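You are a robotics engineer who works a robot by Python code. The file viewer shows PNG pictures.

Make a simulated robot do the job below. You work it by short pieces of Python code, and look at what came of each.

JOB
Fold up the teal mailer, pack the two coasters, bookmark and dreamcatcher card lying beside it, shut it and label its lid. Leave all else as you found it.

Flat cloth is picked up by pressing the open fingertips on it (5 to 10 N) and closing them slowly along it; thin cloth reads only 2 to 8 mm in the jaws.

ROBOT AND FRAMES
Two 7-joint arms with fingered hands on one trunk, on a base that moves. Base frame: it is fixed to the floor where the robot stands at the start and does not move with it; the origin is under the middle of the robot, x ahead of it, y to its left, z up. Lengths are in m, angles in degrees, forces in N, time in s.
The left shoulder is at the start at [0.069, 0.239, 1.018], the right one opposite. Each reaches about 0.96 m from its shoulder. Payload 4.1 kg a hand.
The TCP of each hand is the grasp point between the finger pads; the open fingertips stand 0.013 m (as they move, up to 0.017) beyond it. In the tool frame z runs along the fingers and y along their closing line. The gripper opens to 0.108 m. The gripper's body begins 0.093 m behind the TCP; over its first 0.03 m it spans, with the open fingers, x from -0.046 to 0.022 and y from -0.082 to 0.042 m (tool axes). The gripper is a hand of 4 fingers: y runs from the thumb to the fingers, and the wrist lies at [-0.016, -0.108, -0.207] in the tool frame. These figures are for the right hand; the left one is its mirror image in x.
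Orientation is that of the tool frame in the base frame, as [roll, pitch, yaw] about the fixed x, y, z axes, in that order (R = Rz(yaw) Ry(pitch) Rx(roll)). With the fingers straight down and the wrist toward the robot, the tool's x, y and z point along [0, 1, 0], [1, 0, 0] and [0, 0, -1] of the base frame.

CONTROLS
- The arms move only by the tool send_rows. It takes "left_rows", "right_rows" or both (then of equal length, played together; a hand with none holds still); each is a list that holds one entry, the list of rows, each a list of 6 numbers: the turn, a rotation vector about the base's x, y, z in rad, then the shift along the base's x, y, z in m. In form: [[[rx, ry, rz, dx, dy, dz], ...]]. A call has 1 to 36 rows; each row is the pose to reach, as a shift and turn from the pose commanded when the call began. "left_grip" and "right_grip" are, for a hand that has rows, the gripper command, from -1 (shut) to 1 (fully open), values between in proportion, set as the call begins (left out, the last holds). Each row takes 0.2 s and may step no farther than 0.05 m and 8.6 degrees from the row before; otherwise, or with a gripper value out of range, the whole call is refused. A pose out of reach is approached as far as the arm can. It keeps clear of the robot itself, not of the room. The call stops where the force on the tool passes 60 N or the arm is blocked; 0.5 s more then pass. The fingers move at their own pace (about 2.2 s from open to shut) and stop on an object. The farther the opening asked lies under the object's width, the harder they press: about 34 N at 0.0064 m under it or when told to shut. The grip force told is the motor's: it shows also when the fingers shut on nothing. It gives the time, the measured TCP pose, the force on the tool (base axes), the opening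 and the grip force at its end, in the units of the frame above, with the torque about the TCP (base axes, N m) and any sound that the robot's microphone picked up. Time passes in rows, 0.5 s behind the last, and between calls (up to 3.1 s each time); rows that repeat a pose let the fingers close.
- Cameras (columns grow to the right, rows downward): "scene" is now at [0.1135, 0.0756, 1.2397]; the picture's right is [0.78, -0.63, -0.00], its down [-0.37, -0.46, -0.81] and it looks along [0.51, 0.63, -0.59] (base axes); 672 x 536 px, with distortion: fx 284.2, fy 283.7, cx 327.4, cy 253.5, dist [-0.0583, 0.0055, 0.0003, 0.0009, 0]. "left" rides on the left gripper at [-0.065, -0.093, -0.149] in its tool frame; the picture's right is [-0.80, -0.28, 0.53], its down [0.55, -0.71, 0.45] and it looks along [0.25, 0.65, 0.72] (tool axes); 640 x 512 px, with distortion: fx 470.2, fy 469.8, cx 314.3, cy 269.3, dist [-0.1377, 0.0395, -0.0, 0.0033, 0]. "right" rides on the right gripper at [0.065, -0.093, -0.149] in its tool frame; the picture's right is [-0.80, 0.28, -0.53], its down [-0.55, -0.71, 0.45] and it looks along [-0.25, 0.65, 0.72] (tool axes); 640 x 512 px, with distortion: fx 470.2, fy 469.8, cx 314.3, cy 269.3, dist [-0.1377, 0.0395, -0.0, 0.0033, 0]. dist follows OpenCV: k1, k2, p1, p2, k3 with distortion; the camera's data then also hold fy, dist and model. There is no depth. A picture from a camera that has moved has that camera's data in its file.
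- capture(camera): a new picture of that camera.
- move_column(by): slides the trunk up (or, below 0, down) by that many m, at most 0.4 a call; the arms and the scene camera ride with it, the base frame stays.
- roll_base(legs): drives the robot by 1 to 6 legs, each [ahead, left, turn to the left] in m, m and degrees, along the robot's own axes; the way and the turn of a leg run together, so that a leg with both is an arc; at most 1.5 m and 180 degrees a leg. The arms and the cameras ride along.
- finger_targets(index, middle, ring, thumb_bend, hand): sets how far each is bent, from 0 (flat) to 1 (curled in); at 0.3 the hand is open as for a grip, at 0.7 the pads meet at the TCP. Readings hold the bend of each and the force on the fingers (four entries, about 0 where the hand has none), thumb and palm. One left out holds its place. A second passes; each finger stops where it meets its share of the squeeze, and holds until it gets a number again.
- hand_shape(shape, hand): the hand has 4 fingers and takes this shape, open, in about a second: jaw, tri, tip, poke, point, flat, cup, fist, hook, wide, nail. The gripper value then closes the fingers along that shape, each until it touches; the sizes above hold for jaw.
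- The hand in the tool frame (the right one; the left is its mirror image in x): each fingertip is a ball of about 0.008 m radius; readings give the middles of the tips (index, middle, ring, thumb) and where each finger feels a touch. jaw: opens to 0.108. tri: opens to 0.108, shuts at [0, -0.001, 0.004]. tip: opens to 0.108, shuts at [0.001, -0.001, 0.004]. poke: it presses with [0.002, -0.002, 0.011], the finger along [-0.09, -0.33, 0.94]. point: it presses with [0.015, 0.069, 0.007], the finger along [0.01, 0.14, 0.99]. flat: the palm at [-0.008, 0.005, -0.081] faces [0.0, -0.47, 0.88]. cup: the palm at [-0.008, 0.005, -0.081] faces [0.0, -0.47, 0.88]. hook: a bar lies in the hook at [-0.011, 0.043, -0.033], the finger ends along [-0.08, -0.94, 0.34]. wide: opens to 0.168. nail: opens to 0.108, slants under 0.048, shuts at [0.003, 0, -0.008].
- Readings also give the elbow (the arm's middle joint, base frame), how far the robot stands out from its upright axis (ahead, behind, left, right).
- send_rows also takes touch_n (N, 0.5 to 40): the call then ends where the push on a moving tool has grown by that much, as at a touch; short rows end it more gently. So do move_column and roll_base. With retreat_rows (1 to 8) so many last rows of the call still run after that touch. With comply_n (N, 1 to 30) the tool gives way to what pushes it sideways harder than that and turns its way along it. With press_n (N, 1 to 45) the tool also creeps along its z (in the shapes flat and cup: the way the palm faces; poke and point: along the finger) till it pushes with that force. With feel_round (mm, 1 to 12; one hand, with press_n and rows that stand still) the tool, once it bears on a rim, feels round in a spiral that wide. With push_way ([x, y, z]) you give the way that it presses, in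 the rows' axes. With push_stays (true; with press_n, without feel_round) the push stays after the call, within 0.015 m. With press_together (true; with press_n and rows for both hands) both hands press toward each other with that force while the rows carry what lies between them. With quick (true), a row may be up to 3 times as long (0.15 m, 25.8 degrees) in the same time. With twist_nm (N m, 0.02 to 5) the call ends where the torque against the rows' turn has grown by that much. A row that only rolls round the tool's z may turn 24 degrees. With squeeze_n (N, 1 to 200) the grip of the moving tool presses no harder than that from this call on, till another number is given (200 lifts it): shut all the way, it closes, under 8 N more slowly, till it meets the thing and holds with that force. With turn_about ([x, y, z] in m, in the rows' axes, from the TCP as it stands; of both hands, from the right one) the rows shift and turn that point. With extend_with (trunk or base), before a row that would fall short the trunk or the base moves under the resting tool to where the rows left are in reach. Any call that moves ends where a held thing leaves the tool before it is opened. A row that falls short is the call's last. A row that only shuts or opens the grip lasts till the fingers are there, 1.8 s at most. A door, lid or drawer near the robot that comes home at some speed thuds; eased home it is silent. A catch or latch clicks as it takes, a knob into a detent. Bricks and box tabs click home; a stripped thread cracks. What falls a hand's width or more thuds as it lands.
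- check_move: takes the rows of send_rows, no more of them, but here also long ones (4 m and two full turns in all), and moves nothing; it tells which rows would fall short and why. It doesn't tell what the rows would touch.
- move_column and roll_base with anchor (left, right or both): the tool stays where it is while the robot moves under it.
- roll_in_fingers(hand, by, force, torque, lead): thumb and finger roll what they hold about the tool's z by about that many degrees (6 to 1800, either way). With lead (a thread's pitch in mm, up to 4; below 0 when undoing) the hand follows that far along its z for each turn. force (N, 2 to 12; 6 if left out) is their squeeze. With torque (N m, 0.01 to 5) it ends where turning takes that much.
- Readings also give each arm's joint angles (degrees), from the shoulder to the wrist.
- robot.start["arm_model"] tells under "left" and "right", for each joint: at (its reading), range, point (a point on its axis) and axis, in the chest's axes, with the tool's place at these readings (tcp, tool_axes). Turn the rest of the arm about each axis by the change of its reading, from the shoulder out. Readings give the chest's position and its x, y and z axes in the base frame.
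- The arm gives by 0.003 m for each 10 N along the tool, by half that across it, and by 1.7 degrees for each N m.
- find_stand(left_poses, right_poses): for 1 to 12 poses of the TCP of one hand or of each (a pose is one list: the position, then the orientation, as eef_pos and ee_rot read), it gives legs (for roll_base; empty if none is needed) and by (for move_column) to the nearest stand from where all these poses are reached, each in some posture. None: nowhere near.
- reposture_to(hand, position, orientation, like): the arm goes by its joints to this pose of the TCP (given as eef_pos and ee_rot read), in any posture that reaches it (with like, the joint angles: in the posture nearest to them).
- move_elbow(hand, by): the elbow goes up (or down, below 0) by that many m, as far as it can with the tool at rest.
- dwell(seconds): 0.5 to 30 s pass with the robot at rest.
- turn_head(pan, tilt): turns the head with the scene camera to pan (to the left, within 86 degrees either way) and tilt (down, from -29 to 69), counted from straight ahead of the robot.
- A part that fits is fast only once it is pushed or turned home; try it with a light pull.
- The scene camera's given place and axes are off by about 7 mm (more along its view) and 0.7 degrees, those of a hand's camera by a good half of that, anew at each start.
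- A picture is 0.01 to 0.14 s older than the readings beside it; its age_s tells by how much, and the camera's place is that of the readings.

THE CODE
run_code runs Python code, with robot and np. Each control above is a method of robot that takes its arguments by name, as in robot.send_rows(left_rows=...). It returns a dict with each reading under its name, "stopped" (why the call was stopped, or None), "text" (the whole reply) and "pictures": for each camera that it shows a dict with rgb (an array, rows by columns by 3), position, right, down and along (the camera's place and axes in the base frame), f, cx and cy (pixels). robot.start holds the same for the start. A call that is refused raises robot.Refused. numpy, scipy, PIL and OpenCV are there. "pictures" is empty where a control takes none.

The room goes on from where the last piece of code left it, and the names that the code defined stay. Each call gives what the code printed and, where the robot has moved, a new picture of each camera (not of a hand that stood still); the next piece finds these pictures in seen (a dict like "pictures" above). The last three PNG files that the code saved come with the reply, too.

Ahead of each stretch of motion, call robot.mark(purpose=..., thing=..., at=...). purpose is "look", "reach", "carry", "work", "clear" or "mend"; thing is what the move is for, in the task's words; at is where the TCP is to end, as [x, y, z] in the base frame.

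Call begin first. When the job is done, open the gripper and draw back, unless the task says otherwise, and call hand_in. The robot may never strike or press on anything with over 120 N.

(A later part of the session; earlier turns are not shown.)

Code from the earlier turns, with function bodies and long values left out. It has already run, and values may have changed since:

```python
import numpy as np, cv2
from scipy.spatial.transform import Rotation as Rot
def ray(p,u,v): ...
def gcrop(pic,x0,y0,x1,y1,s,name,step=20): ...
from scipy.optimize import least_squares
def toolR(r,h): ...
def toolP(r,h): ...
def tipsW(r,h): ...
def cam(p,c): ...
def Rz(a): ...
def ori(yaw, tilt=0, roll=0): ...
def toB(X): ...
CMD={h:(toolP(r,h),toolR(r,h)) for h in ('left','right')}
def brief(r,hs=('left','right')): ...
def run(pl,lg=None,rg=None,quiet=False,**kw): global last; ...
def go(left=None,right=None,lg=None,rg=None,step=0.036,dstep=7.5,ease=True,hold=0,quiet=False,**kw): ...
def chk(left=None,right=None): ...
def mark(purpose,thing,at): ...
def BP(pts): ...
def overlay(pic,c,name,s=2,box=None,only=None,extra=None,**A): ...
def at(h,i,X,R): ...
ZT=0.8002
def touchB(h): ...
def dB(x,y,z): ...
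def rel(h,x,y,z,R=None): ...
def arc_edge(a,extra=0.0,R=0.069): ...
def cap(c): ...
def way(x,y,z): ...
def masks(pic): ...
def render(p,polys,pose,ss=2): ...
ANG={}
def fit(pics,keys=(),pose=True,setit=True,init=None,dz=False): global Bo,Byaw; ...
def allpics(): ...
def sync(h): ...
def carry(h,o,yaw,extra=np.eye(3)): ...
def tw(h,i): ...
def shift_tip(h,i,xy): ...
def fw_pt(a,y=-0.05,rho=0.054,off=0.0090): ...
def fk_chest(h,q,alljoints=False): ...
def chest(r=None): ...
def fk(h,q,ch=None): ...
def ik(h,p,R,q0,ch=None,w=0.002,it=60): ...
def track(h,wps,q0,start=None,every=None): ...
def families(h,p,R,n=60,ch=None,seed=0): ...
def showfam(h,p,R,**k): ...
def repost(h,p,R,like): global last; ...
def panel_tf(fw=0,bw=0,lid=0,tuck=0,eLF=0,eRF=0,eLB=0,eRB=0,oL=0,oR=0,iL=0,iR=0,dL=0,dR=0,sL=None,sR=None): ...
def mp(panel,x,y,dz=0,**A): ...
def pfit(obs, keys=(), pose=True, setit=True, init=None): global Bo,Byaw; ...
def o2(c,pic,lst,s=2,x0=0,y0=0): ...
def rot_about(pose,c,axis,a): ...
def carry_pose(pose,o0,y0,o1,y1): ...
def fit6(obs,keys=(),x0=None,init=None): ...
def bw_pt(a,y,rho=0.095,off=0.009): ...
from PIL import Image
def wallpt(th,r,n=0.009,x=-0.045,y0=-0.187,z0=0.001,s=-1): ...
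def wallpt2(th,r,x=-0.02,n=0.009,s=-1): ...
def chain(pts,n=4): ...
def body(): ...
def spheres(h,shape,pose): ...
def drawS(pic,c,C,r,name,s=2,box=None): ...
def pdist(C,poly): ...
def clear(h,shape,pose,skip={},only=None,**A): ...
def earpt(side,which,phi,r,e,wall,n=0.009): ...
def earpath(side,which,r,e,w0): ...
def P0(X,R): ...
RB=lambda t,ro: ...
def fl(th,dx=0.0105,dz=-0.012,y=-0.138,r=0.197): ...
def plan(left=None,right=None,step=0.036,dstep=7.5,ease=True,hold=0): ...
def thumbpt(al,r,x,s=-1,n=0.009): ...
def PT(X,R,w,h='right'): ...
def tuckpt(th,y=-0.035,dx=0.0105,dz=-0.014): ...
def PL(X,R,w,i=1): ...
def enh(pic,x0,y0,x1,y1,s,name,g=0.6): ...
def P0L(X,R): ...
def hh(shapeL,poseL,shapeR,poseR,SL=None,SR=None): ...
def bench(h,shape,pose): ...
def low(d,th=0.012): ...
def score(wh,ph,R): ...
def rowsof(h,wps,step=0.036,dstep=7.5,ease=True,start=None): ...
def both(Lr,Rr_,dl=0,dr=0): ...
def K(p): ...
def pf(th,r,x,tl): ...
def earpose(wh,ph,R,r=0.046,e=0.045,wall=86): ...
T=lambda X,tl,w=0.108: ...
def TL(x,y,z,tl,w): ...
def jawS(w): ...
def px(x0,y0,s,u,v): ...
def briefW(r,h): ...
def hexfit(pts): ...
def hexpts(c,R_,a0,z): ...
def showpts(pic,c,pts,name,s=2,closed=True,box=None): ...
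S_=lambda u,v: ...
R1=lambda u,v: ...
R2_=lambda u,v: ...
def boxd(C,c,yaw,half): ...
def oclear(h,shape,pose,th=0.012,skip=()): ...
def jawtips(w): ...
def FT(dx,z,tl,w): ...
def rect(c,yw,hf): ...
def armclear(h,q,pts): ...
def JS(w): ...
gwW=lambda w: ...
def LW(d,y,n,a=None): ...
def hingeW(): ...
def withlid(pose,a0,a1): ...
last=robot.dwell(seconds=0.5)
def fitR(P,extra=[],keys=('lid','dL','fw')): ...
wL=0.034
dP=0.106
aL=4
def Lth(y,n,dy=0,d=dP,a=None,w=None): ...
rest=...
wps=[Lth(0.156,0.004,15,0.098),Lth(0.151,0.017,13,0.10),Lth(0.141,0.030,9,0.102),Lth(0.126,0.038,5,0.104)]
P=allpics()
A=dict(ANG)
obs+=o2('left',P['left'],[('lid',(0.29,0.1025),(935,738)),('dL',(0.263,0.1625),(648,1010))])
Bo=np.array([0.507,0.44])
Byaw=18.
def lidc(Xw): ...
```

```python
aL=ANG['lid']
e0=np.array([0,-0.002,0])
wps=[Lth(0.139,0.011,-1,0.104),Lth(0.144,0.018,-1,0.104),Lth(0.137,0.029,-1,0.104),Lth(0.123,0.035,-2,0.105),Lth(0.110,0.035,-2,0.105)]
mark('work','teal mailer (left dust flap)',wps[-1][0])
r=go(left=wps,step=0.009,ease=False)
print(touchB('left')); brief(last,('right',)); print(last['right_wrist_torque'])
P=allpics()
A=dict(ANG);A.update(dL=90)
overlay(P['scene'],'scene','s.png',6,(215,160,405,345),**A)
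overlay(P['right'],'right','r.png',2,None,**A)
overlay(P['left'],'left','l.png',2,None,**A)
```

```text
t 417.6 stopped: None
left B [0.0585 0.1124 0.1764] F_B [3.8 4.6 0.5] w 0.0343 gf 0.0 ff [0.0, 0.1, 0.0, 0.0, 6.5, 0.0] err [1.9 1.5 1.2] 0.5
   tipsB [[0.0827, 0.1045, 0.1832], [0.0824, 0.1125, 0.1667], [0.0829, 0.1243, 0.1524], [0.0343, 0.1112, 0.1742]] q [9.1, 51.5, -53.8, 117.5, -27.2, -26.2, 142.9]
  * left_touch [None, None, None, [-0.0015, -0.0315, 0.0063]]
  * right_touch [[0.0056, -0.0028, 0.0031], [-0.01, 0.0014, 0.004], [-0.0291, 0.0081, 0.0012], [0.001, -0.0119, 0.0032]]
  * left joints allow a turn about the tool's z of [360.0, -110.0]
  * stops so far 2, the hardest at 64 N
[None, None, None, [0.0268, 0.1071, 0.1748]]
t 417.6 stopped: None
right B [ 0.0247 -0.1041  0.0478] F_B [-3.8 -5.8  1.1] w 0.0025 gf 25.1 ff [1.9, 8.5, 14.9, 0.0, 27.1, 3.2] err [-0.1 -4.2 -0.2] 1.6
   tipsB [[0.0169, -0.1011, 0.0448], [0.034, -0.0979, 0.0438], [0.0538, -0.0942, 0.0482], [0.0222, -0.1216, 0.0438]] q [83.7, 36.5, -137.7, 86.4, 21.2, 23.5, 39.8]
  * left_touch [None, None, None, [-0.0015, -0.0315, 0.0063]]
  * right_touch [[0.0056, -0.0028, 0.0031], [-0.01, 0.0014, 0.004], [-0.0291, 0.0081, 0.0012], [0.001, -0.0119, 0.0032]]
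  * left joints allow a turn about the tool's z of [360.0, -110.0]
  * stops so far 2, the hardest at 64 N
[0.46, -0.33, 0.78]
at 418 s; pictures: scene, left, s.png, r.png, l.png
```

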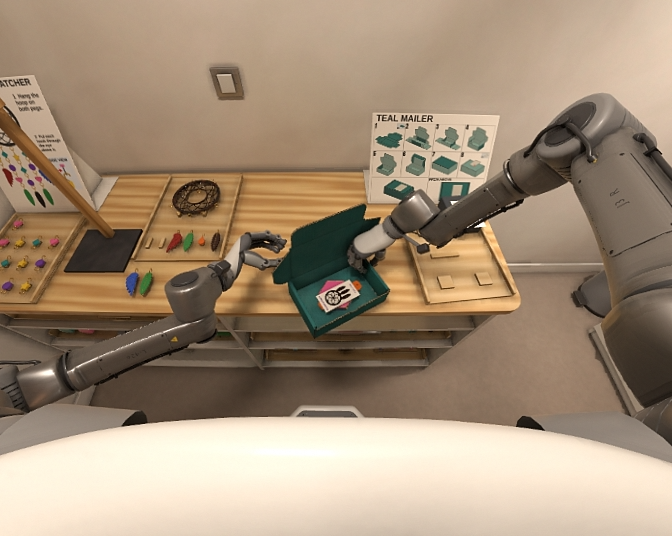

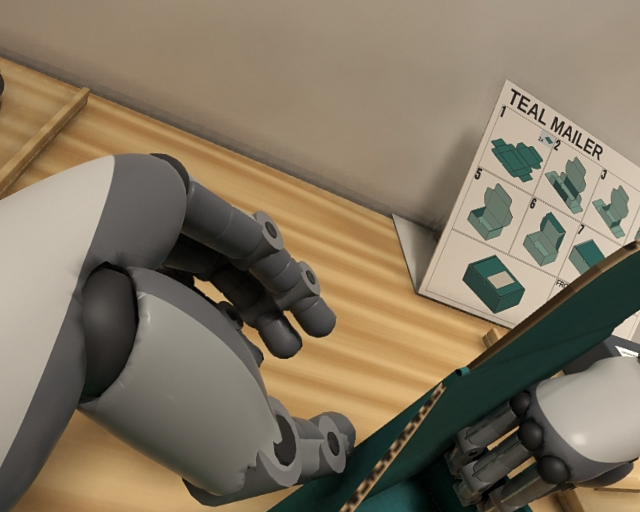

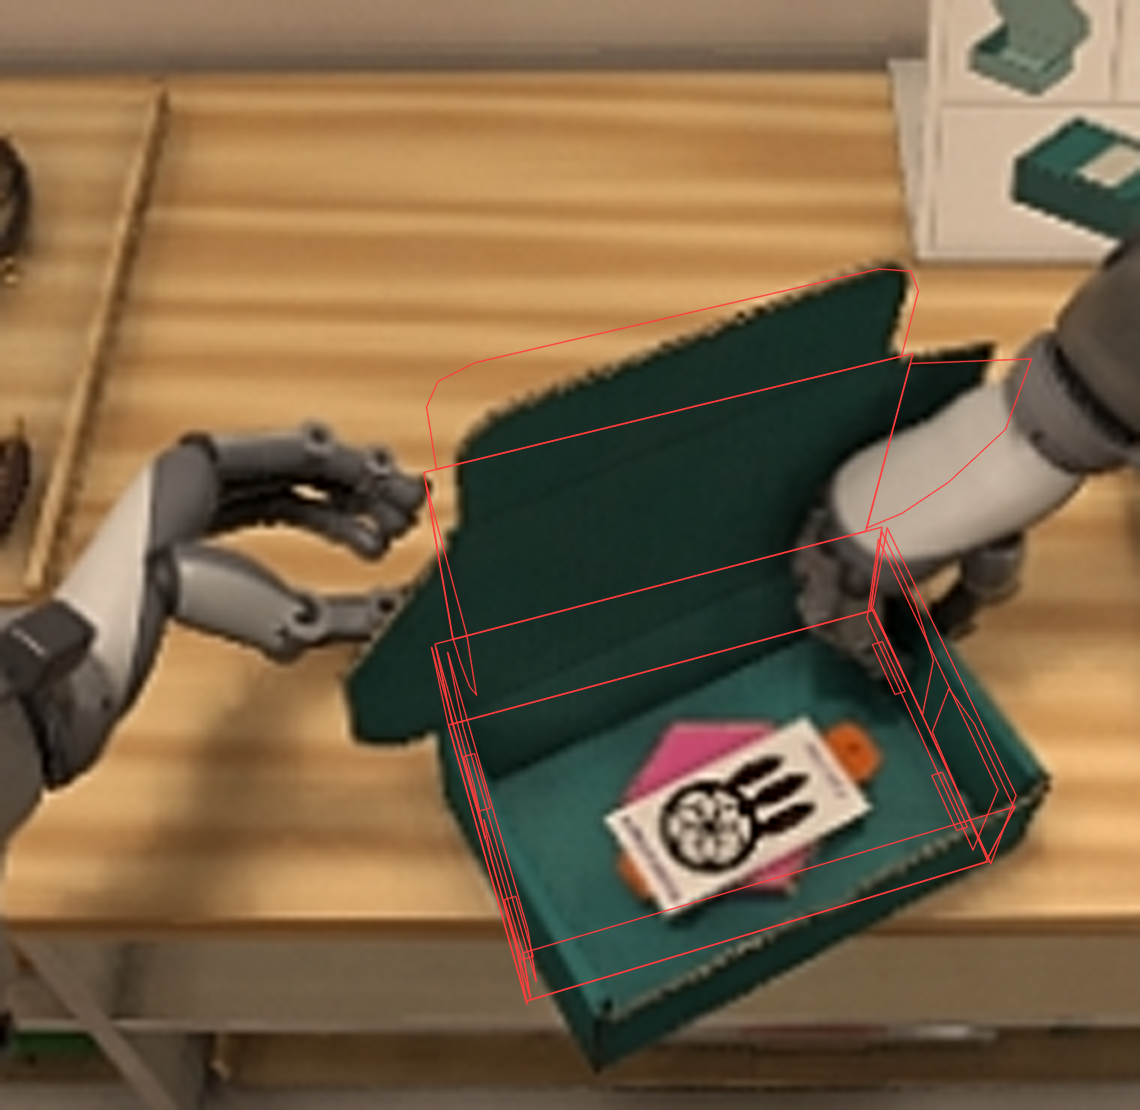

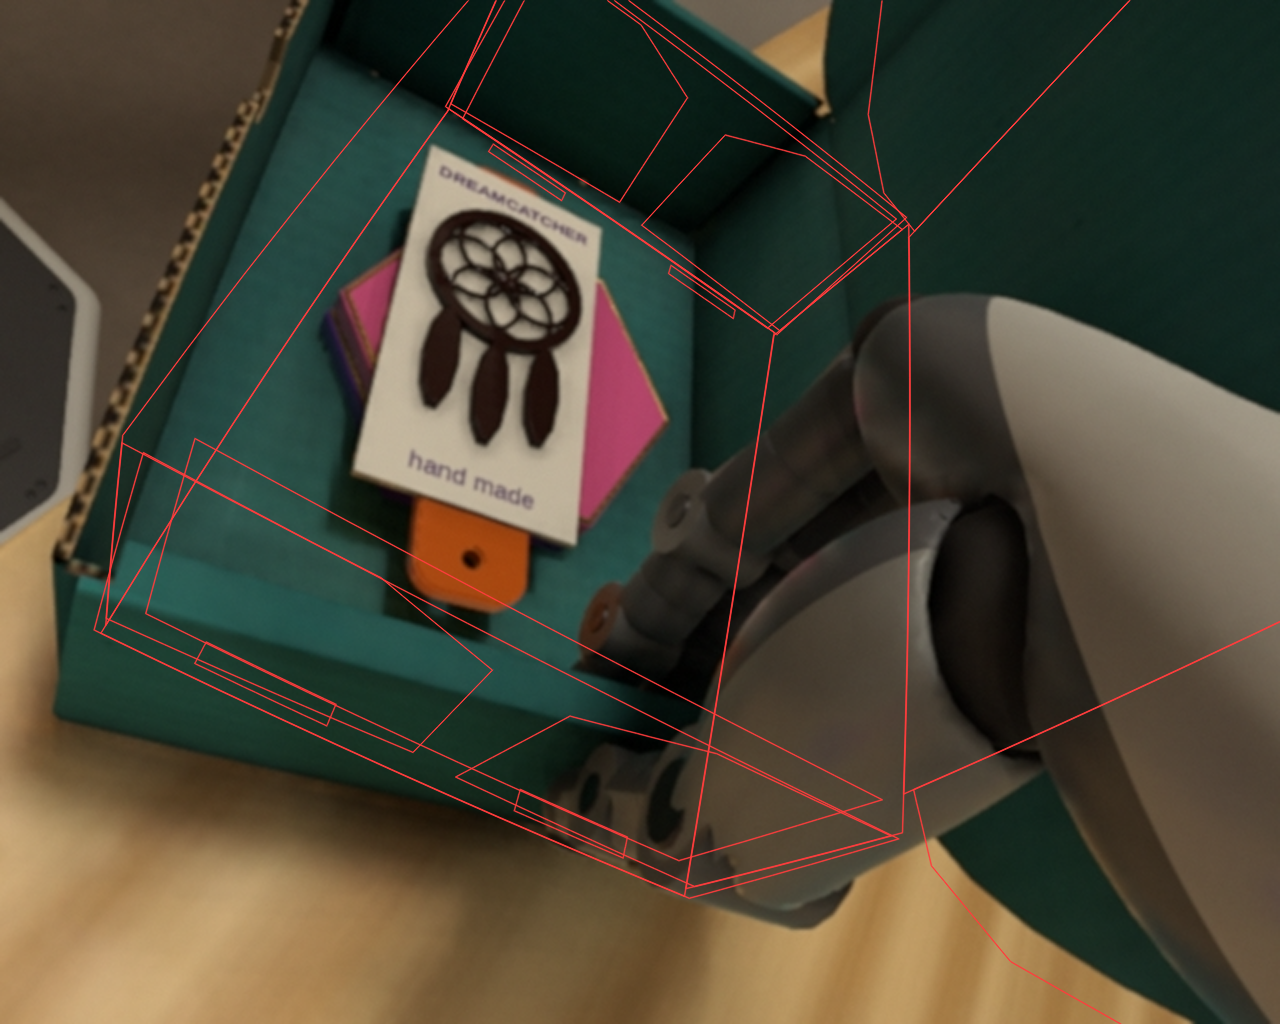

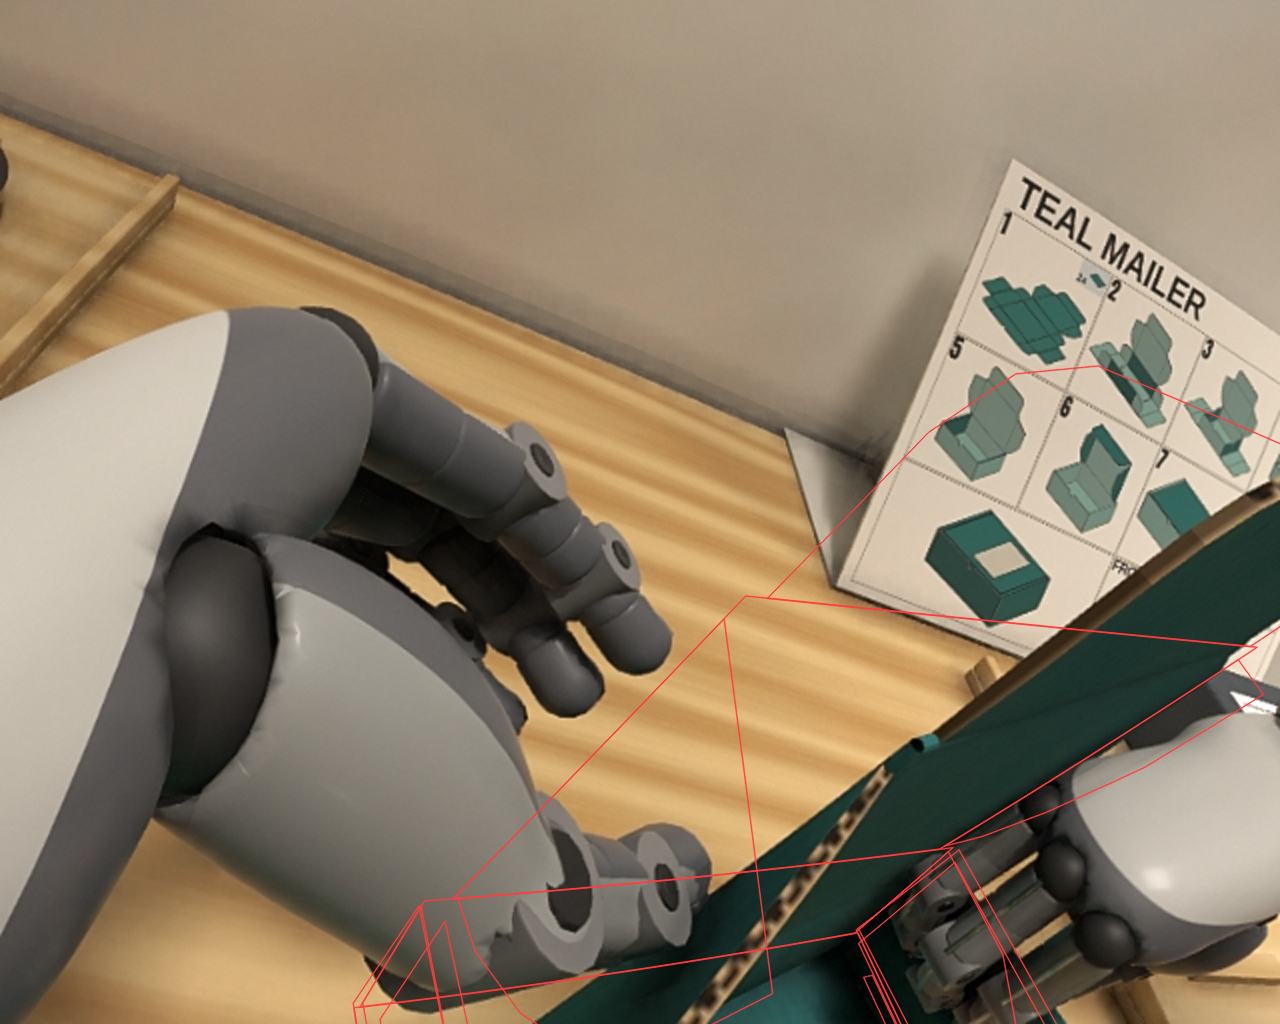

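```python
def pfit6(obs,keys,init=None,x0=None):
    A=dict(ANG);A.update(init or {}); cs=[cam(o[1],o[0]) for o in obs]
    def un(x):
        a=dict(A)
        for i,k in enumerate(keys): a[k]=A[k]+x[6+i]
        o=np.r_[Bo,ZT]+x[:3]*.001; R=Rz(Byaw+x[5])@Rot.from_euler('xy',x[3:5],degrees=True).as_matrix()
        return o,R,a
    def f(x):
        o_,R,a=un(x);T=panel_tf(**a);out=[]
        W=lambda pn,q:o_+R@(T[pn]@np.array([q[0],q[1],0.0015+(q[2] if len(q)>2 else 0),1]))[:3]
        for o,p in zip(obs,cs):
            d=ray(p,*o[4]); g=0.6 if o[0]=='scene' else 1
            if np.ndim(o[3][0])==0: out+=list(np.cross(d,W(o[2],o[3])-p['position'])*1000*g)
            else:
                a_,b_=W(o[2],o[3][0]),W(o[2],o[3][1]); n=np.cross(d,b_-a_); out.append(g*1000*(a_-p['position'])@n/np.linalg.norm(n))
        return np.r_[out,x*0.01]
    s=least_squares(f,np.zeros(6+len(keys))); o,R,a=un(s.x)
    print('o',o.round(4),'roll,pitch,yaw',s.x[3:5].round(1),round(Byaw+s.x[5],1),{k:round(a[k],1) for k in keys},'res',np.round(s.fun[:-6-len(keys)],1))
    return o,R,a
obs=o2('scene',P['scene'],[('lid',(0.29,0.1025),(450,533)),('lid',(0.29,-0.1025),(898,350)),('dL',(0.263,0.1625),(345,680)),('dL',(0.208,0.1625),(354,740)),('dR',(0.263,-0.1625),(995,343)),('base',(-0.0755,0.114,-0.001),(598,1072)),('base',(-0.0755,-0.114,-0.001),(1025,838)),('fw',(-0.1435,-0.111),(1048,778)),('fw',(-0.1435,0.111),(595,1018)),('base',(0.0735,0.1045,0.001),(488,780))],6,215,160)
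obs+=o2('left',P['left'],[('lid',(0.29,0.1025),(920,743)),('dL',((0.283,0.1025),(0.263,0.1625)),(700,1012)),('dL',((0.283,0.1025),(0.263,0.1625)),(800,885))])
obs+=o2('right',P['right'],[('base',(-0.076,-0.114,-0.001),(57,716)),('fw',(-0.1435,-0.111),(62,555)),('base',(-0.0735,0.1045,0.001),(318,47)),('base',(0.0735,0.1045,0.001),(695,236)),('lid',(0.1445,0.1025),(832,118))])
o6,R6,a6=pfit6(obs,('lid','dL','dR'))
T=panel_tf(**a6)
for nm,X in (('thumb',tipsW(last,'left')[3]),('touch',toolP(last,'left')+toolR(last,'left')@np.array(last['left_touch'][3]))):
    v=np.linalg.inv(T['lid'])@np.r_[(X-o6)@R6,1]; print(nm,(v[:3]-[0.1445,0,0.0015]).round(4))
enh(P['right'],370,0,470,110,10,'r.png',0.5)
enh(P['scene'],265,235,320,300,14,'s.png',0.5)
```

```text
o [0.4905 0.425  0.8085] roll,pitch,yaw [2.5 0. ] 30.7 {'lid': np.float64(7.4), 'dL': np.float64(23.4), 'dR': np.float64(-0.6)} res [ 0.1  0.1  0.1 -1.3 -1.5 -0.9  0.1 -0.4  0.  -0.5  0.8 -0.1 -2.  -2.  -1.3 -0.9  0.4 -0.3  0.4  1.3 -0.1 -2.2  1.  -1.4 -4.5  0.4 -1.6  4.8  4.1  3.   1.1
  1.2 -0.2  0.3  0.3  1.1 -0.2 -0.3  1.1  0.2 -0.2  0.9  0.3 -0.2 -0.2 -1.2 -2.   0.2 -0.4 -1. ]
thumb [ 0.0894  0.1077 -0.0105]
touch [ 0.0909  0.1053 -0.0023]
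at 418 s; pictures: r.png, s.png
```

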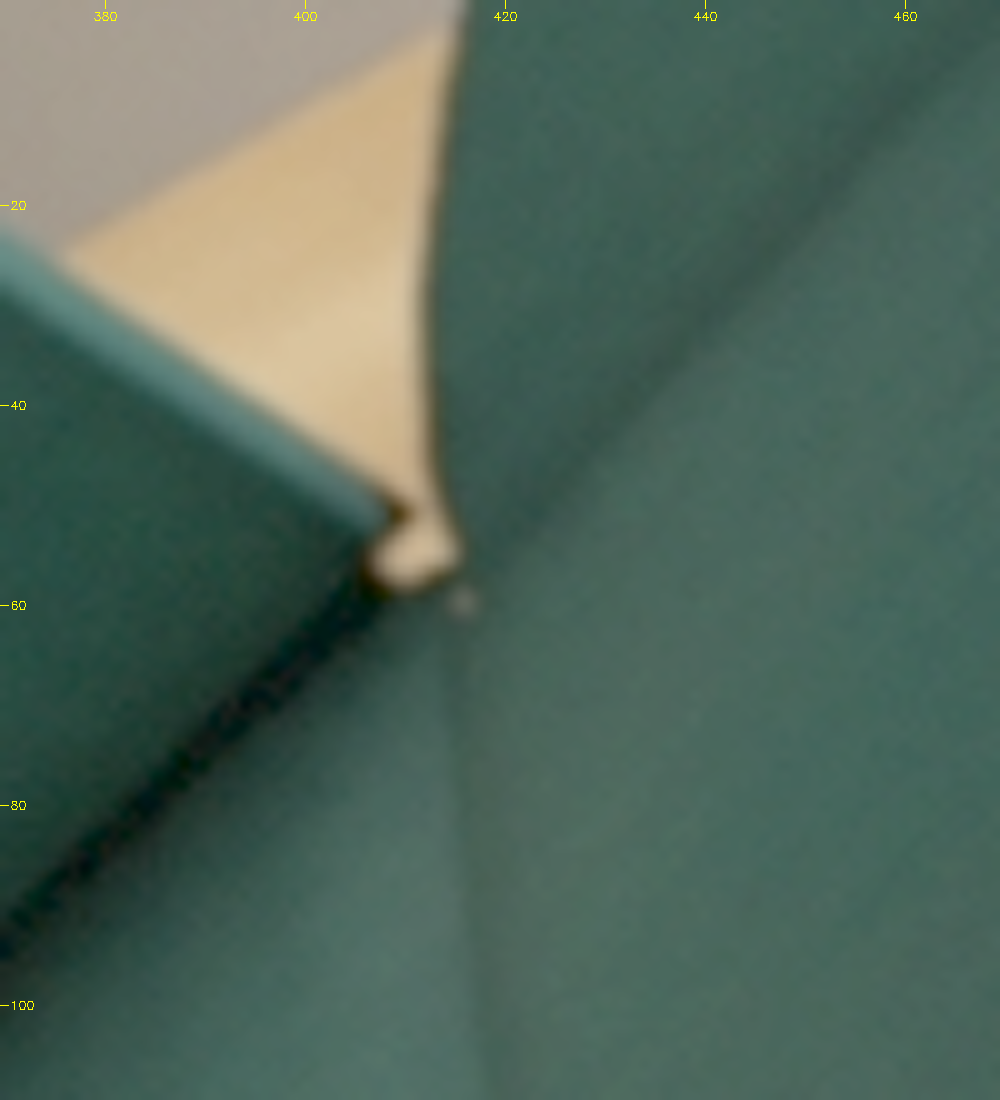

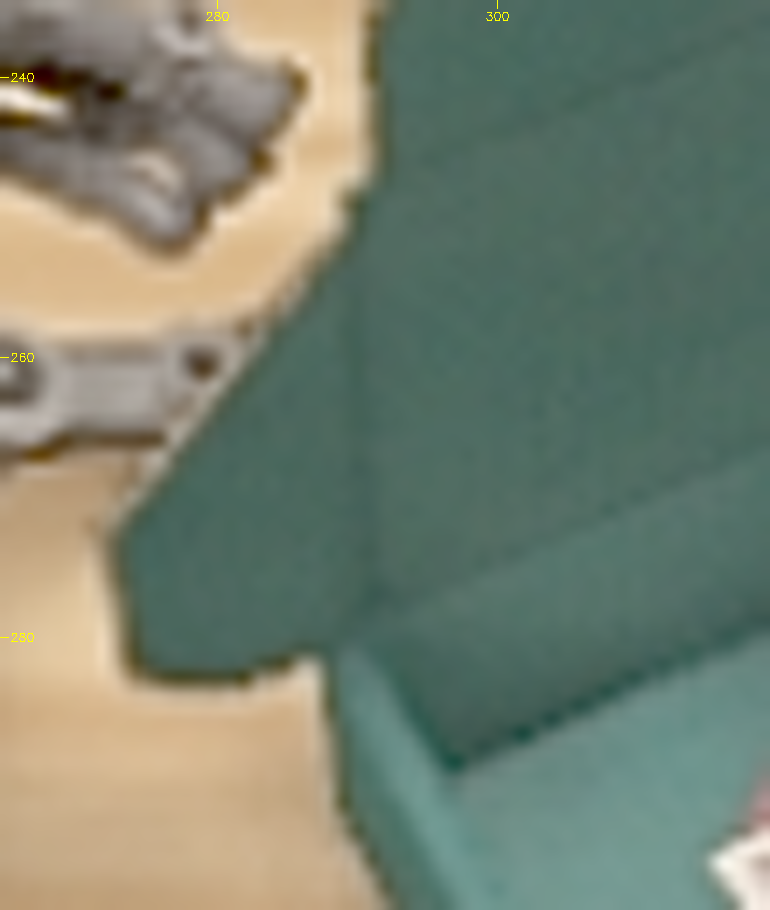

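```python
th=tipsW(last,'left')[3]; print(th)
sync('left'); RLn=CMD['left'][1]; p0=CMD['left'][0]
wps=[(p0+[0.03,0.025,0],RLn,0.012),(p0+[0.05,0.06,0.0],RLn,0.015),(p0+[0.055,0.10,0.01],RLn,0.02)]
mark('mend','teal mailer',wps[-1][0])
r=go(left=wps,quiet=True)
brief(last); print(last['right_wrist_torque'])
P=allpics()
gcrop(P['scene']['rgb'],215,160,405,345,6,'s.png')
Image.fromarray(P['right']['rgb']).resize((1280,1024),Image.BICUBIC).save('r.png')
```

```text
[0.5082 0.5526 0.9744]
t 420.9 stopped: None
left B [0.1413 0.1895 0.1851] F_B [ 0.4 -0.5  1. ] w 0.0351 gf 0.0 ff [0.1, 0.0, 0.0, 0.0, 0.0, 0.0] err [-0.5  0.8 -0.9] 0.1
   tipsB [[0.1656, 0.1817, 0.1919], [0.1653, 0.1897, 0.1754], [0.1658, 0.2015, 0.1611], [0.1159, 0.1882, 0.1819]] q [8.8, 58.7, -44.9, 109.1, -19.0, -11.0, 142.5]
right B [ 0.0252 -0.1014  0.0464] F_B [-2.1  0.3  0. ] w 0.0035 gf 25.0 ff [8.1, 9.6, 2.8, 0.1, 20.7, 0.0] err [-0.5 -1.5 -1.6] 0.4
   tipsB [[0.0179, -0.0937, 0.0423], [0.0359, -0.0955, 0.0426], [0.0533, -0.0955, 0.0475], [0.0231, -0.114, 0.0432]] q [83.9, 36.1, -138.0, 86.4, 21.8, 23.1, 40.9]
  * right_touch [[0.0076, 0.001, 0.0045], [-0.0098, 0.0021, 0.0036], [-0.0272, 0.0027, -0.0014], [0.0012, -0.0071, 0.0031]]
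  * left joints allow a turn about the tool's z of [360.0, -170.0]
  * stops so far 2, the hardest at 64 N
[-0.02, 0.13, 0.08]
at 421 s; pictures: scene, left, s.png, r.png
```

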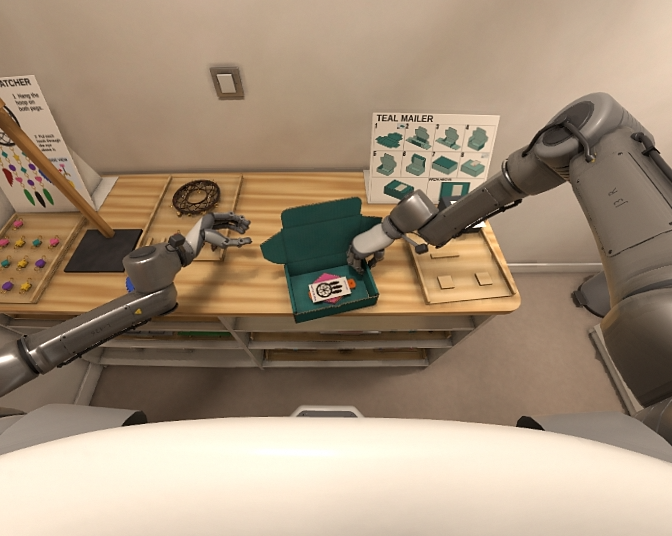

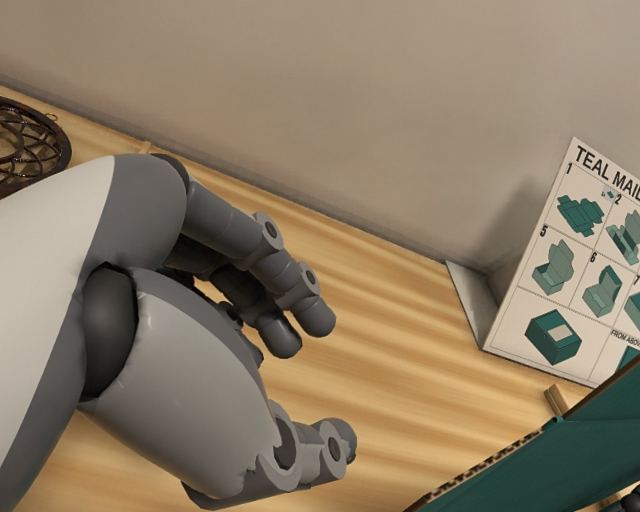

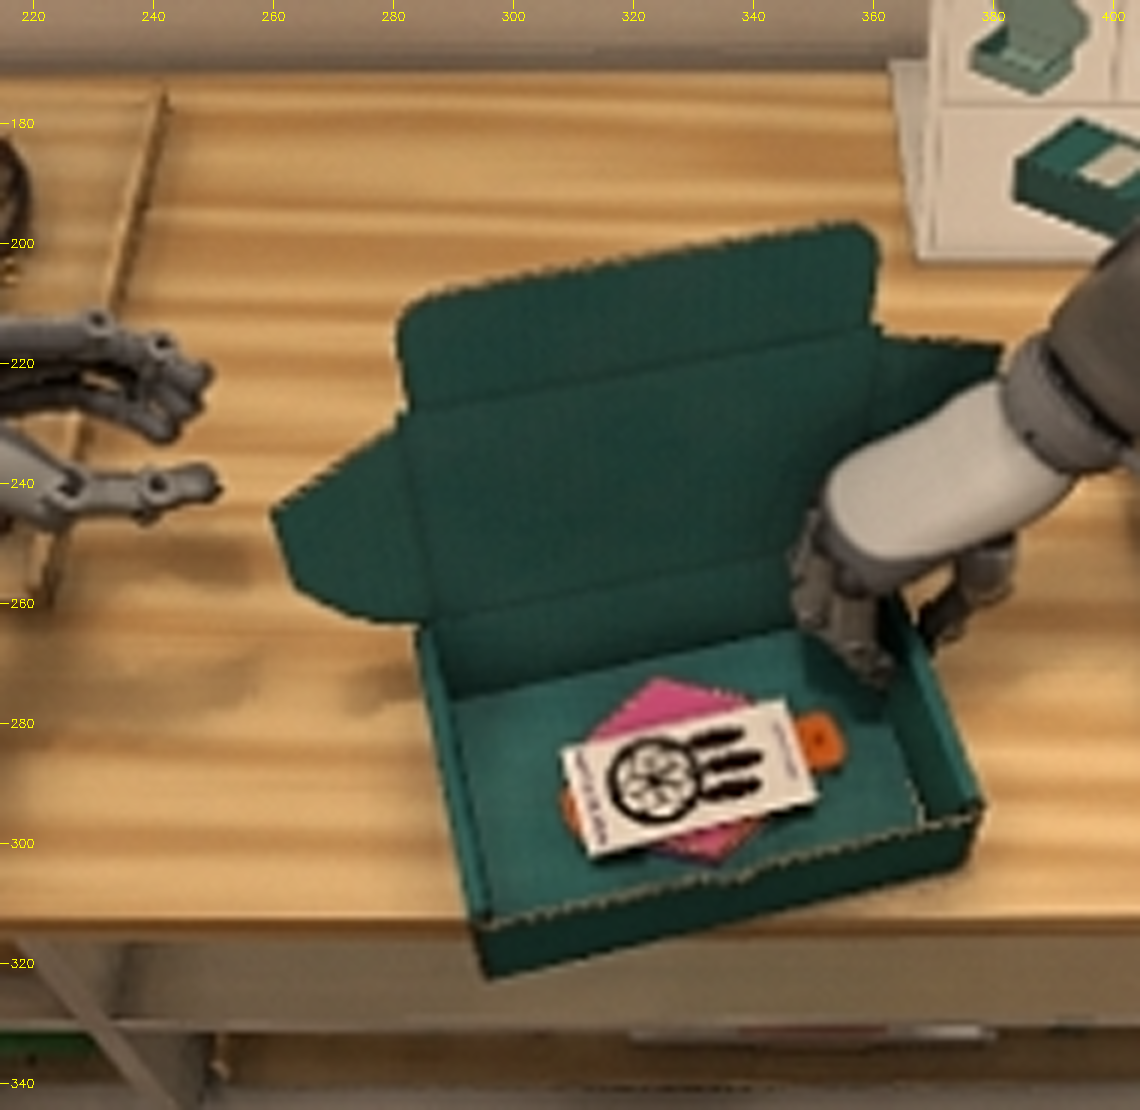

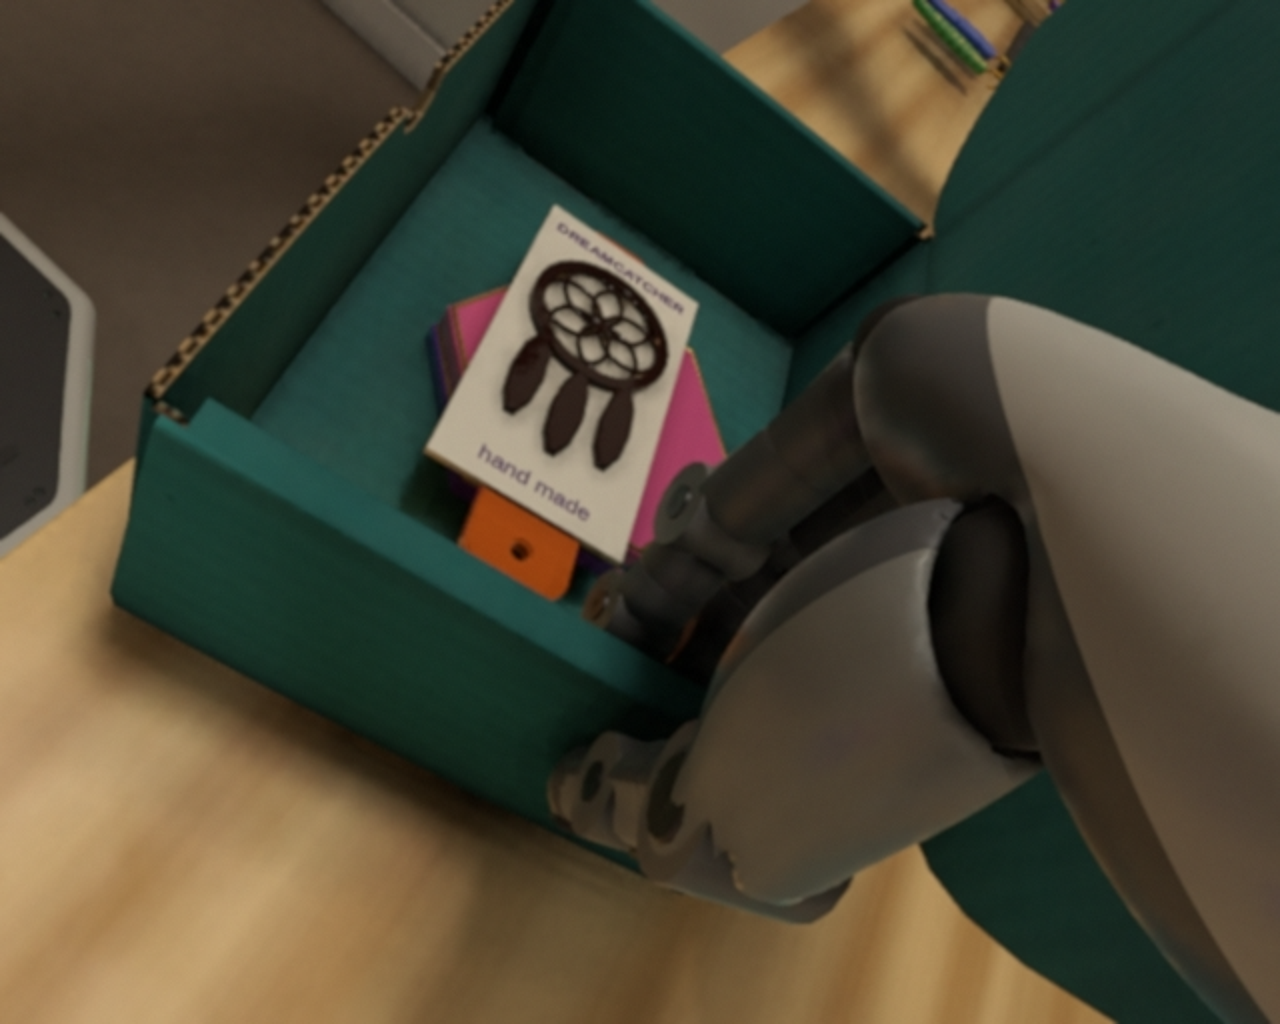

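```python
obs=o2('scene',P['scene'],[('lid',(0.29,0.1025),(397,415)),('lid',(0.29,-0.1025),(882,326)),('dL',(0.263,0.1625),(271,514)),('dL',(0.208,0.1625),(295,586)),('dR',(0.263,-0.1625),(1004,345)),('base',(-0.0755,0.114,-0.001),(487,981)),('base',(-0.0755,-0.114,-0.001),(966,868)),('fw',(-0.1435,-0.111),(985,808)),('fw',(-0.1435,0.111),(478,927)),('base',(0.0735,0.1045,0.001),(453,700))],6,215,160)
obs+=o2('right',P['right'],[('base',(-0.076,-0.114,-0.001),(112,600)),('fw',(-0.1435,-0.111),(150,390)),('base',(-0.0735,0.1045,0.001),(487,115)),('base',(0.0735,0.1045,0.001),(795,338)),('lid',(0.1445,0.1025),(932,240))])
o6,R6,a6=pfit6(obs,('lid','dL','dR'))
pfit(obs,keys=('lid','dL','dR'))
def flap_pose(s,th,a,e=0.044,d=0.110,lam=18,dth=0,up=0):
    T=panel_tf(**{**ANG,'lid':a})['lid']; Rl=Rz(Byaw)@T[:3,:3]; dh,yh,nh=Rl[:,0],Rl[:,1],Rl[:,2]
    t=np.radians(th); f=s*np.cos(t)*yh+np.sin(t)*nh
    p=LW(d,s*0.1025,0,a)+e*f
    t=np.radians(th+dth); f=s*np.cos(t)*yh+np.sin(t)*nh; m=-s*np.sin(t)*yh+np.cos(t)*nh
    z=-(np.cos(np.radians(lam))*dh+np.sin(np.radians(lam))*f); x=np.cross(m,z)
    return (p-up*z,np.c_[x,m,z])
sv=(Bo.copy(),Byaw)
print({k:v for k,v in last.items() if 'out' in k or 'chest' in k})
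for bo in ((0.54,0.45),):
  for dth in (0,25):
    Bo=np.array(bo);Byaw=0
    for h,s,t0 in (('left',1,17),('right',-1,0)):
        w=[flap_pose(s,t0,1,dth=dth,up=0.04),flap_pose(s,t0,1,dth=dth),flap_pose(s,50,1),flap_pose(s,100,1),flap_pose(s,100,30),flap_pose(s,100,58)]
        print(h,dth); track(h,w,last[h+'_joint angles'],start=CMD[h]); chk(**{h:w})
Bo,Byaw=sv
```

```text
o [0.5143 0.4477 0.8007] roll,pitch,yaw [0.4 0.7] 15.1 {'lid': np.float64(2.5), 'dL': np.float64(13.9), 'dR': np.float64(-0.8)} res [-0.3 -0.1 -0.3 -1.1 -0.6 -1.   0.4 -0.5  0.2  0.3  1.   0.5 -1.5 -1.  -1.1 -0.1  0.6  0.   0.5  0.4  0.2  0.1  0.8 -0.1 -1.1  0.4 -0.4  1.1  0.5  0.7  1.9
 -0.  -0.5  1.1 -0.7 -0.9 -1.1  0.9  2.  -1.1 -0.7 -1.4  0.4 -0.3 -0.5]
pfit [ 0.5147  0.4476 14.9408] {'lid': (1.8, 0.6), 'dL': (13.6, 1.8), 'dR': (-0.1, 2.4)} res [ 0.2  0.2  0.2 -0.7 -0.7 -0.6  0.9 -0.2  0.6  0.6  1.2  0.7 -1.4 -0.9 -1.  -0.1  0.7  0.   0.6  0.5  0.2  0.3  1.4 -0.1 -1.   1.1 -0.3  0.9  0.2  0.6  1.7
 -0.2 -0.5  1.1 -0.3 -0.6 -2.8  0.   1.5 -1.6 -1.  -2.   0.1 -0.1 -0.3]
{"left joints allow a turn about the tool's z of": [360.0, -170.0], 'stands out': [0.649, 0.289, 0.637, 0.428], 'chest position': [-0.1585, 0.4216, 1.3413], 'chest axes': [[0.9253, 0.3792, -0.0037], [-0.3792, 0.9253, -0.0009], [0.0031, 0.0022, 1.0]]}
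left 0
[0.065 0.156 0.22 ] [ 60.  43. -61.  62. -67.  98.  40.] err 0.0000 elbow [0.42 0.86 1.24] wrist [0.7  0.68 1.22]
[0.068 0.145 0.182] [ 59.  39. -62.  58. -69.  96.  38.] err 0.0000 elbow [0.42 0.85 1.22] wrist [0.7  0.67 1.18]
[0.047 0.131 0.182] [ 50.  48. -57.  79. -70.  72.  72.] err 0.0000 elbow [0.37 0.91 1.2 ] wrist [0.62 0.69 1.18]
[0.037 0.095 0.183] [  51.   53.  -61.  102. -107.   45.  149.] err 0.0000 elbow [0.36 0.94 1.22] wrist [0.52 0.64 1.19]
[-0.012  0.095  0.149] [  30.   53.  -54.  124. -162.   42.  168.] err 0.0000 elbow [0.27 0.96 1.14] wrist [0.38 0.64 1.1 ]
[-0.038  0.095  0.098] [  -8.   31.  -30.  111. -162.    6.  111.] err 0.0001 elbow [0.06 0.87 1.01] wrist [0.3  0.64 0.96]
every row is in reach
left fingertips at the last pose, as now bent (base frame): [[0.268, 0.674, 0.892], [0.271, 0.678, 0.909], [0.272, 0.68, 0.927], [0.246, 0.72, 0.895]]
right 0
[ 0.081 -0.159  0.219] [  97.   33. -144.   59.   -7.   83.   -4.] err 0.0000 elbow [0.48 0.14 1.41] wrist [0.73 0.24 1.22]
[ 0.08  -0.146  0.181] [  93.   30. -144.   56.   -6.   82.   -4.] err 0.0000 elbow [0.48 0.15 1.38] wrist [0.73 0.25 1.18]
[ 0.047 -0.131  0.182] [  96.   47. -139.   92.    8.   38.   23.] err 0.0000 elbow [0.44 0.05 1.43] wrist [0.62 0.21 1.18]
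[ 0.037 -0.095  0.183] [  83.   56. -116.  117.   18.  -19.   44.] err 0.0000 elbow [ 0.41 -0.01  1.37] wrist [0.52 0.26 1.19]
[-0.012 -0.095  0.149] [  52.   56. -101.  122.  -29.  -45.   45.] err 0.0000 elbow [ 0.34 -0.05  1.22] wrist [0.38 0.26 1.1 ]
[-0.038 -0.095  0.098] [ 34.  47. -98. 104. -73. -55.  54.] err 0.0000 elbow [ 0.28 -0.03  1.12] wrist [0.3  0.26 0.96]
every row is in reach
right fingertips at the last pose, as now bent (base frame): [[0.327, 0.526, 0.889], [0.333, 0.526, 0.907], [0.333, 0.525, 0.925], [0.335, 0.507, 0.895]]
left 25
[0.06  0.154 0.22 ] [ 55.  50. -59.  75. -64.  80.  63.] err 0.0000 elbow [0.39 0.91 1.23] wrist [0.65 0.71 1.22]
[0.068 0.145 0.182] [ 54.  46. -61.  70. -66.  78.  60.] err 0.0000 elbow [0.39 0.9  1.21] wrist [0.66 0.7  1.18]
[0.047 0.131 0.182] [ 51.  49. -60.  80. -68.  70.  71.] err 0.0000 elbow [0.38 0.91 1.21] wrist [0.62 0.69 1.18]
[0.037 0.095 0.183] [  54.   54.  -66.  102. -106.   42.  151.] err 0.0000 elbow [0.37 0.94 1.24] wrist [0.52 0.64 1.19]
[-0.012  0.095  0.149] [  32.   54.  -56.  125. -164.   42.  172.] err 0.0000 elbow [0.28 0.96 1.15] wrist [0.38 0.64 1.1 ]
[-0.038  0.095  0.098] [  -8.   31.  -30.  111. -162.    6.  111.] err 0.0001 elbow [0.06 0.87 1.01] wrist [0.3  0.64 0.96]
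every row is in reach
left fingertips at the last pose, as now bent (base frame): [[0.268, 0.674, 0.892], [0.271, 0.678, 0.909], [0.272, 0.68, 0.927], [0.246, 0.72, 0.895]]
right 25
[ 0.076 -0.158  0.22 ] [  98.   41. -142.   73.    0.   67.   12.] err 0.0000 elbow [0.46 0.09 1.43] wrist [0.7  0.2  1.22]
[ 0.08  -0.146  0.181] [  94.   38. -142.   69.    1.   66.   11.] err 0.0000 elbow [0.47 0.1  1.4 ] wrist [0.7  0.21 1.18]
[ 0.047 -0.131  0.182] [  96.   47. -138.   92.    8.   39.   23.] err 0.0000 elbow [0.44 0.05 1.43] wrist [0.62 0.21 1.18]
[ 0.037 -0.095  0.183] [  83.   56. -116.  117.   18.  -19.   44.] err 0.0000 elbow [ 0.41 -0.01  1.37] wrist [0.52 0.26 1.19]
[-0.012 -0.095  0.149] [  52.   56. -102.  122.  -29.  -45.   45.] err 0.0000 elbow [ 0.34 -0.05  1.22] wrist [0.38 0.26 1.1 ]
[-0.038 -0.095  0.098] [ 34.  47. -98. 104. -73. -56.  54.] err 0.0000 elbow [ 0.28 -0.03  1.12] wrist [0.3  0.26 0.96]
every row is in reach
right fingertips at the last pose, as now bent (base frame): [[0.327, 0.526, 0.889], [0.333, 0.526, 0.907], [0.333, 0.525, 0.925], [0.335, 0.507, 0.895]]
at 421 s; pictures: scene
```

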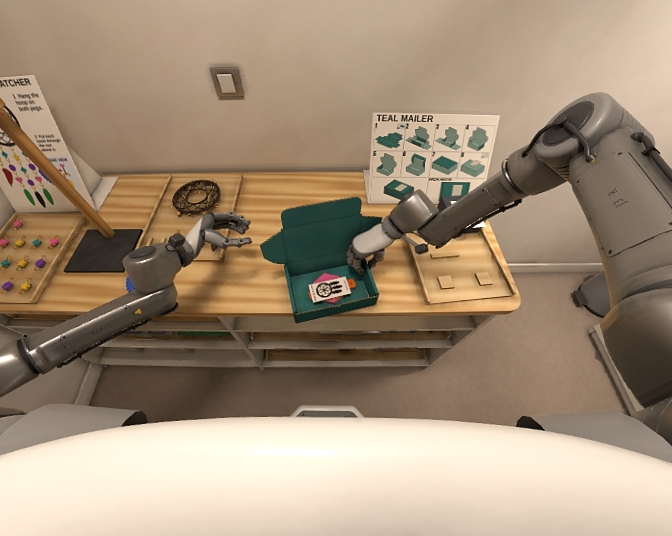

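```python
sync('left')
cur=(Bo.copy(),Byaw)
prR=carry_pose(CMD['right'],Bo,Byaw,np.array([0.536,0.452]),Byaw-11)
Bo=np.array([0.54,0.452]);Byaw=0
preL=flap_pose(1,14,2,dth=20,up=0.075)
Bo,Byaw=cur
preL=(preL[0]+[-0.005,0.012,0],preL[1])
p0,R0_=CMD['left']
midL=(p0+[0.0,0.0,0.045],ori(-60,0,-30))
Lr=rowsof('left',[midL,preL],0.03,8.0); Rr=rowsof('right',[prR],0.008,2.0)
print(len(Lr),len(Rr),preL[0])
for pr in Lr[::3]: print(pr[0].round(3),low(clear('left',JS(0.034),pr),0.05))
track('left',[midL,preL],last['left_joint angles'],start=CMD['left'])
mark('mend','teal mailer',prR[0])
r=run(both(Lr,Rr))
P=allpics()
gcrop(P['scene']['rgb'],215,140,425,345,6,'s.png')
Image.fromarray(P['right']['rgb']).resize((1280,1024),Image.BICUBIC).save('r.png')
Image.fromarray(P['left']['rgb']).resize((1280,1024),Image.BICUBIC).save('l.png')
```

```text
24 7 [0.5905 0.6284 1.0532]
[0.585 0.661 0.988] {'dL': (0.0332, 36)}
[0.585 0.661 1.003] {'dL': (0.041, 36)}
[0.585 0.661 1.016] {}
[0.585 0.661 1.027] {}
[0.585 0.66  1.035] {}
[0.586 0.654 1.042] {'tuck': (0.0436, 6)}
[0.588 0.645 1.048] {'tuck': (0.0362, 17)}
[0.59  0.634 1.052] {'lid': (0.0479, 12), 'tuck': (0.0234, 27), 'dL': (0.0492, 0)}
[0.123 0.188 0.23 ] [ 61.  64. -83.  79. -37.  55. 129.] err 0.0000 elbow [0.35 0.97 1.3 ] wrist [0.63 0.81 1.2 ]
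[0.12  0.155 0.253] [ 64.  56. -73.  78. -53.  79.  53.] err 0.0000 elbow [0.39 0.93 1.3 ] wrist [0.65 0.73 1.25]
t 426.4 stopped: None
left B [0.1191 0.1549 0.253 ] F_B [ 0.  -0.1  0.1] w 0.035 gf 0.0 ff [0.0, 0.0, 0.1, 0.0, 0.0, 0.0] err [-0.6 -0.5  0. ] 0.5
   tipsB [[0.0934, 0.1545, 0.2472], [0.0982, 0.1377, 0.2519], [0.1046, 0.1228, 0.2615], [0.1441, 0.1603, 0.2503]] q [63.6, 56.4, -71.4, 78.7, -54.4, 79.7, 53.8]
right B [ 0.0249 -0.1147  0.0466] F_B [-0.9 -0.7 -0.2] w 0.004 gf 25.1 ff [11.7, 8.3, 2.6, 0.0, 22.8, 0.0] err [-0.2 -2.5 -1.4] 0.3
   tipsB [[0.0166, -0.1062, 0.0428], [0.0375, -0.1119, 0.0438], [0.0533, -0.1157, 0.0475], [0.0215, -0.127, 0.0451]] q [80.8, 40.7, -132.2, 91.7, 24.4, 13.0, 42.9]
  * right_touch [[0.0103, 0.0021, 0.0045], [-0.0109, 0.001, 0.0027], [-0.0283, 0.001, -0.0005], [0.0, -0.0084, 0.0023]]
  * left joints allow a turn about the tool's z of [350.0, -100.0]
  * right joints allow a turn about the tool's z of [150.0, -280.0]
  * stops so far 2, the hardest at 64 N
at 426 s; pictures: scene, right, left, s.png, r.png, l.png
```

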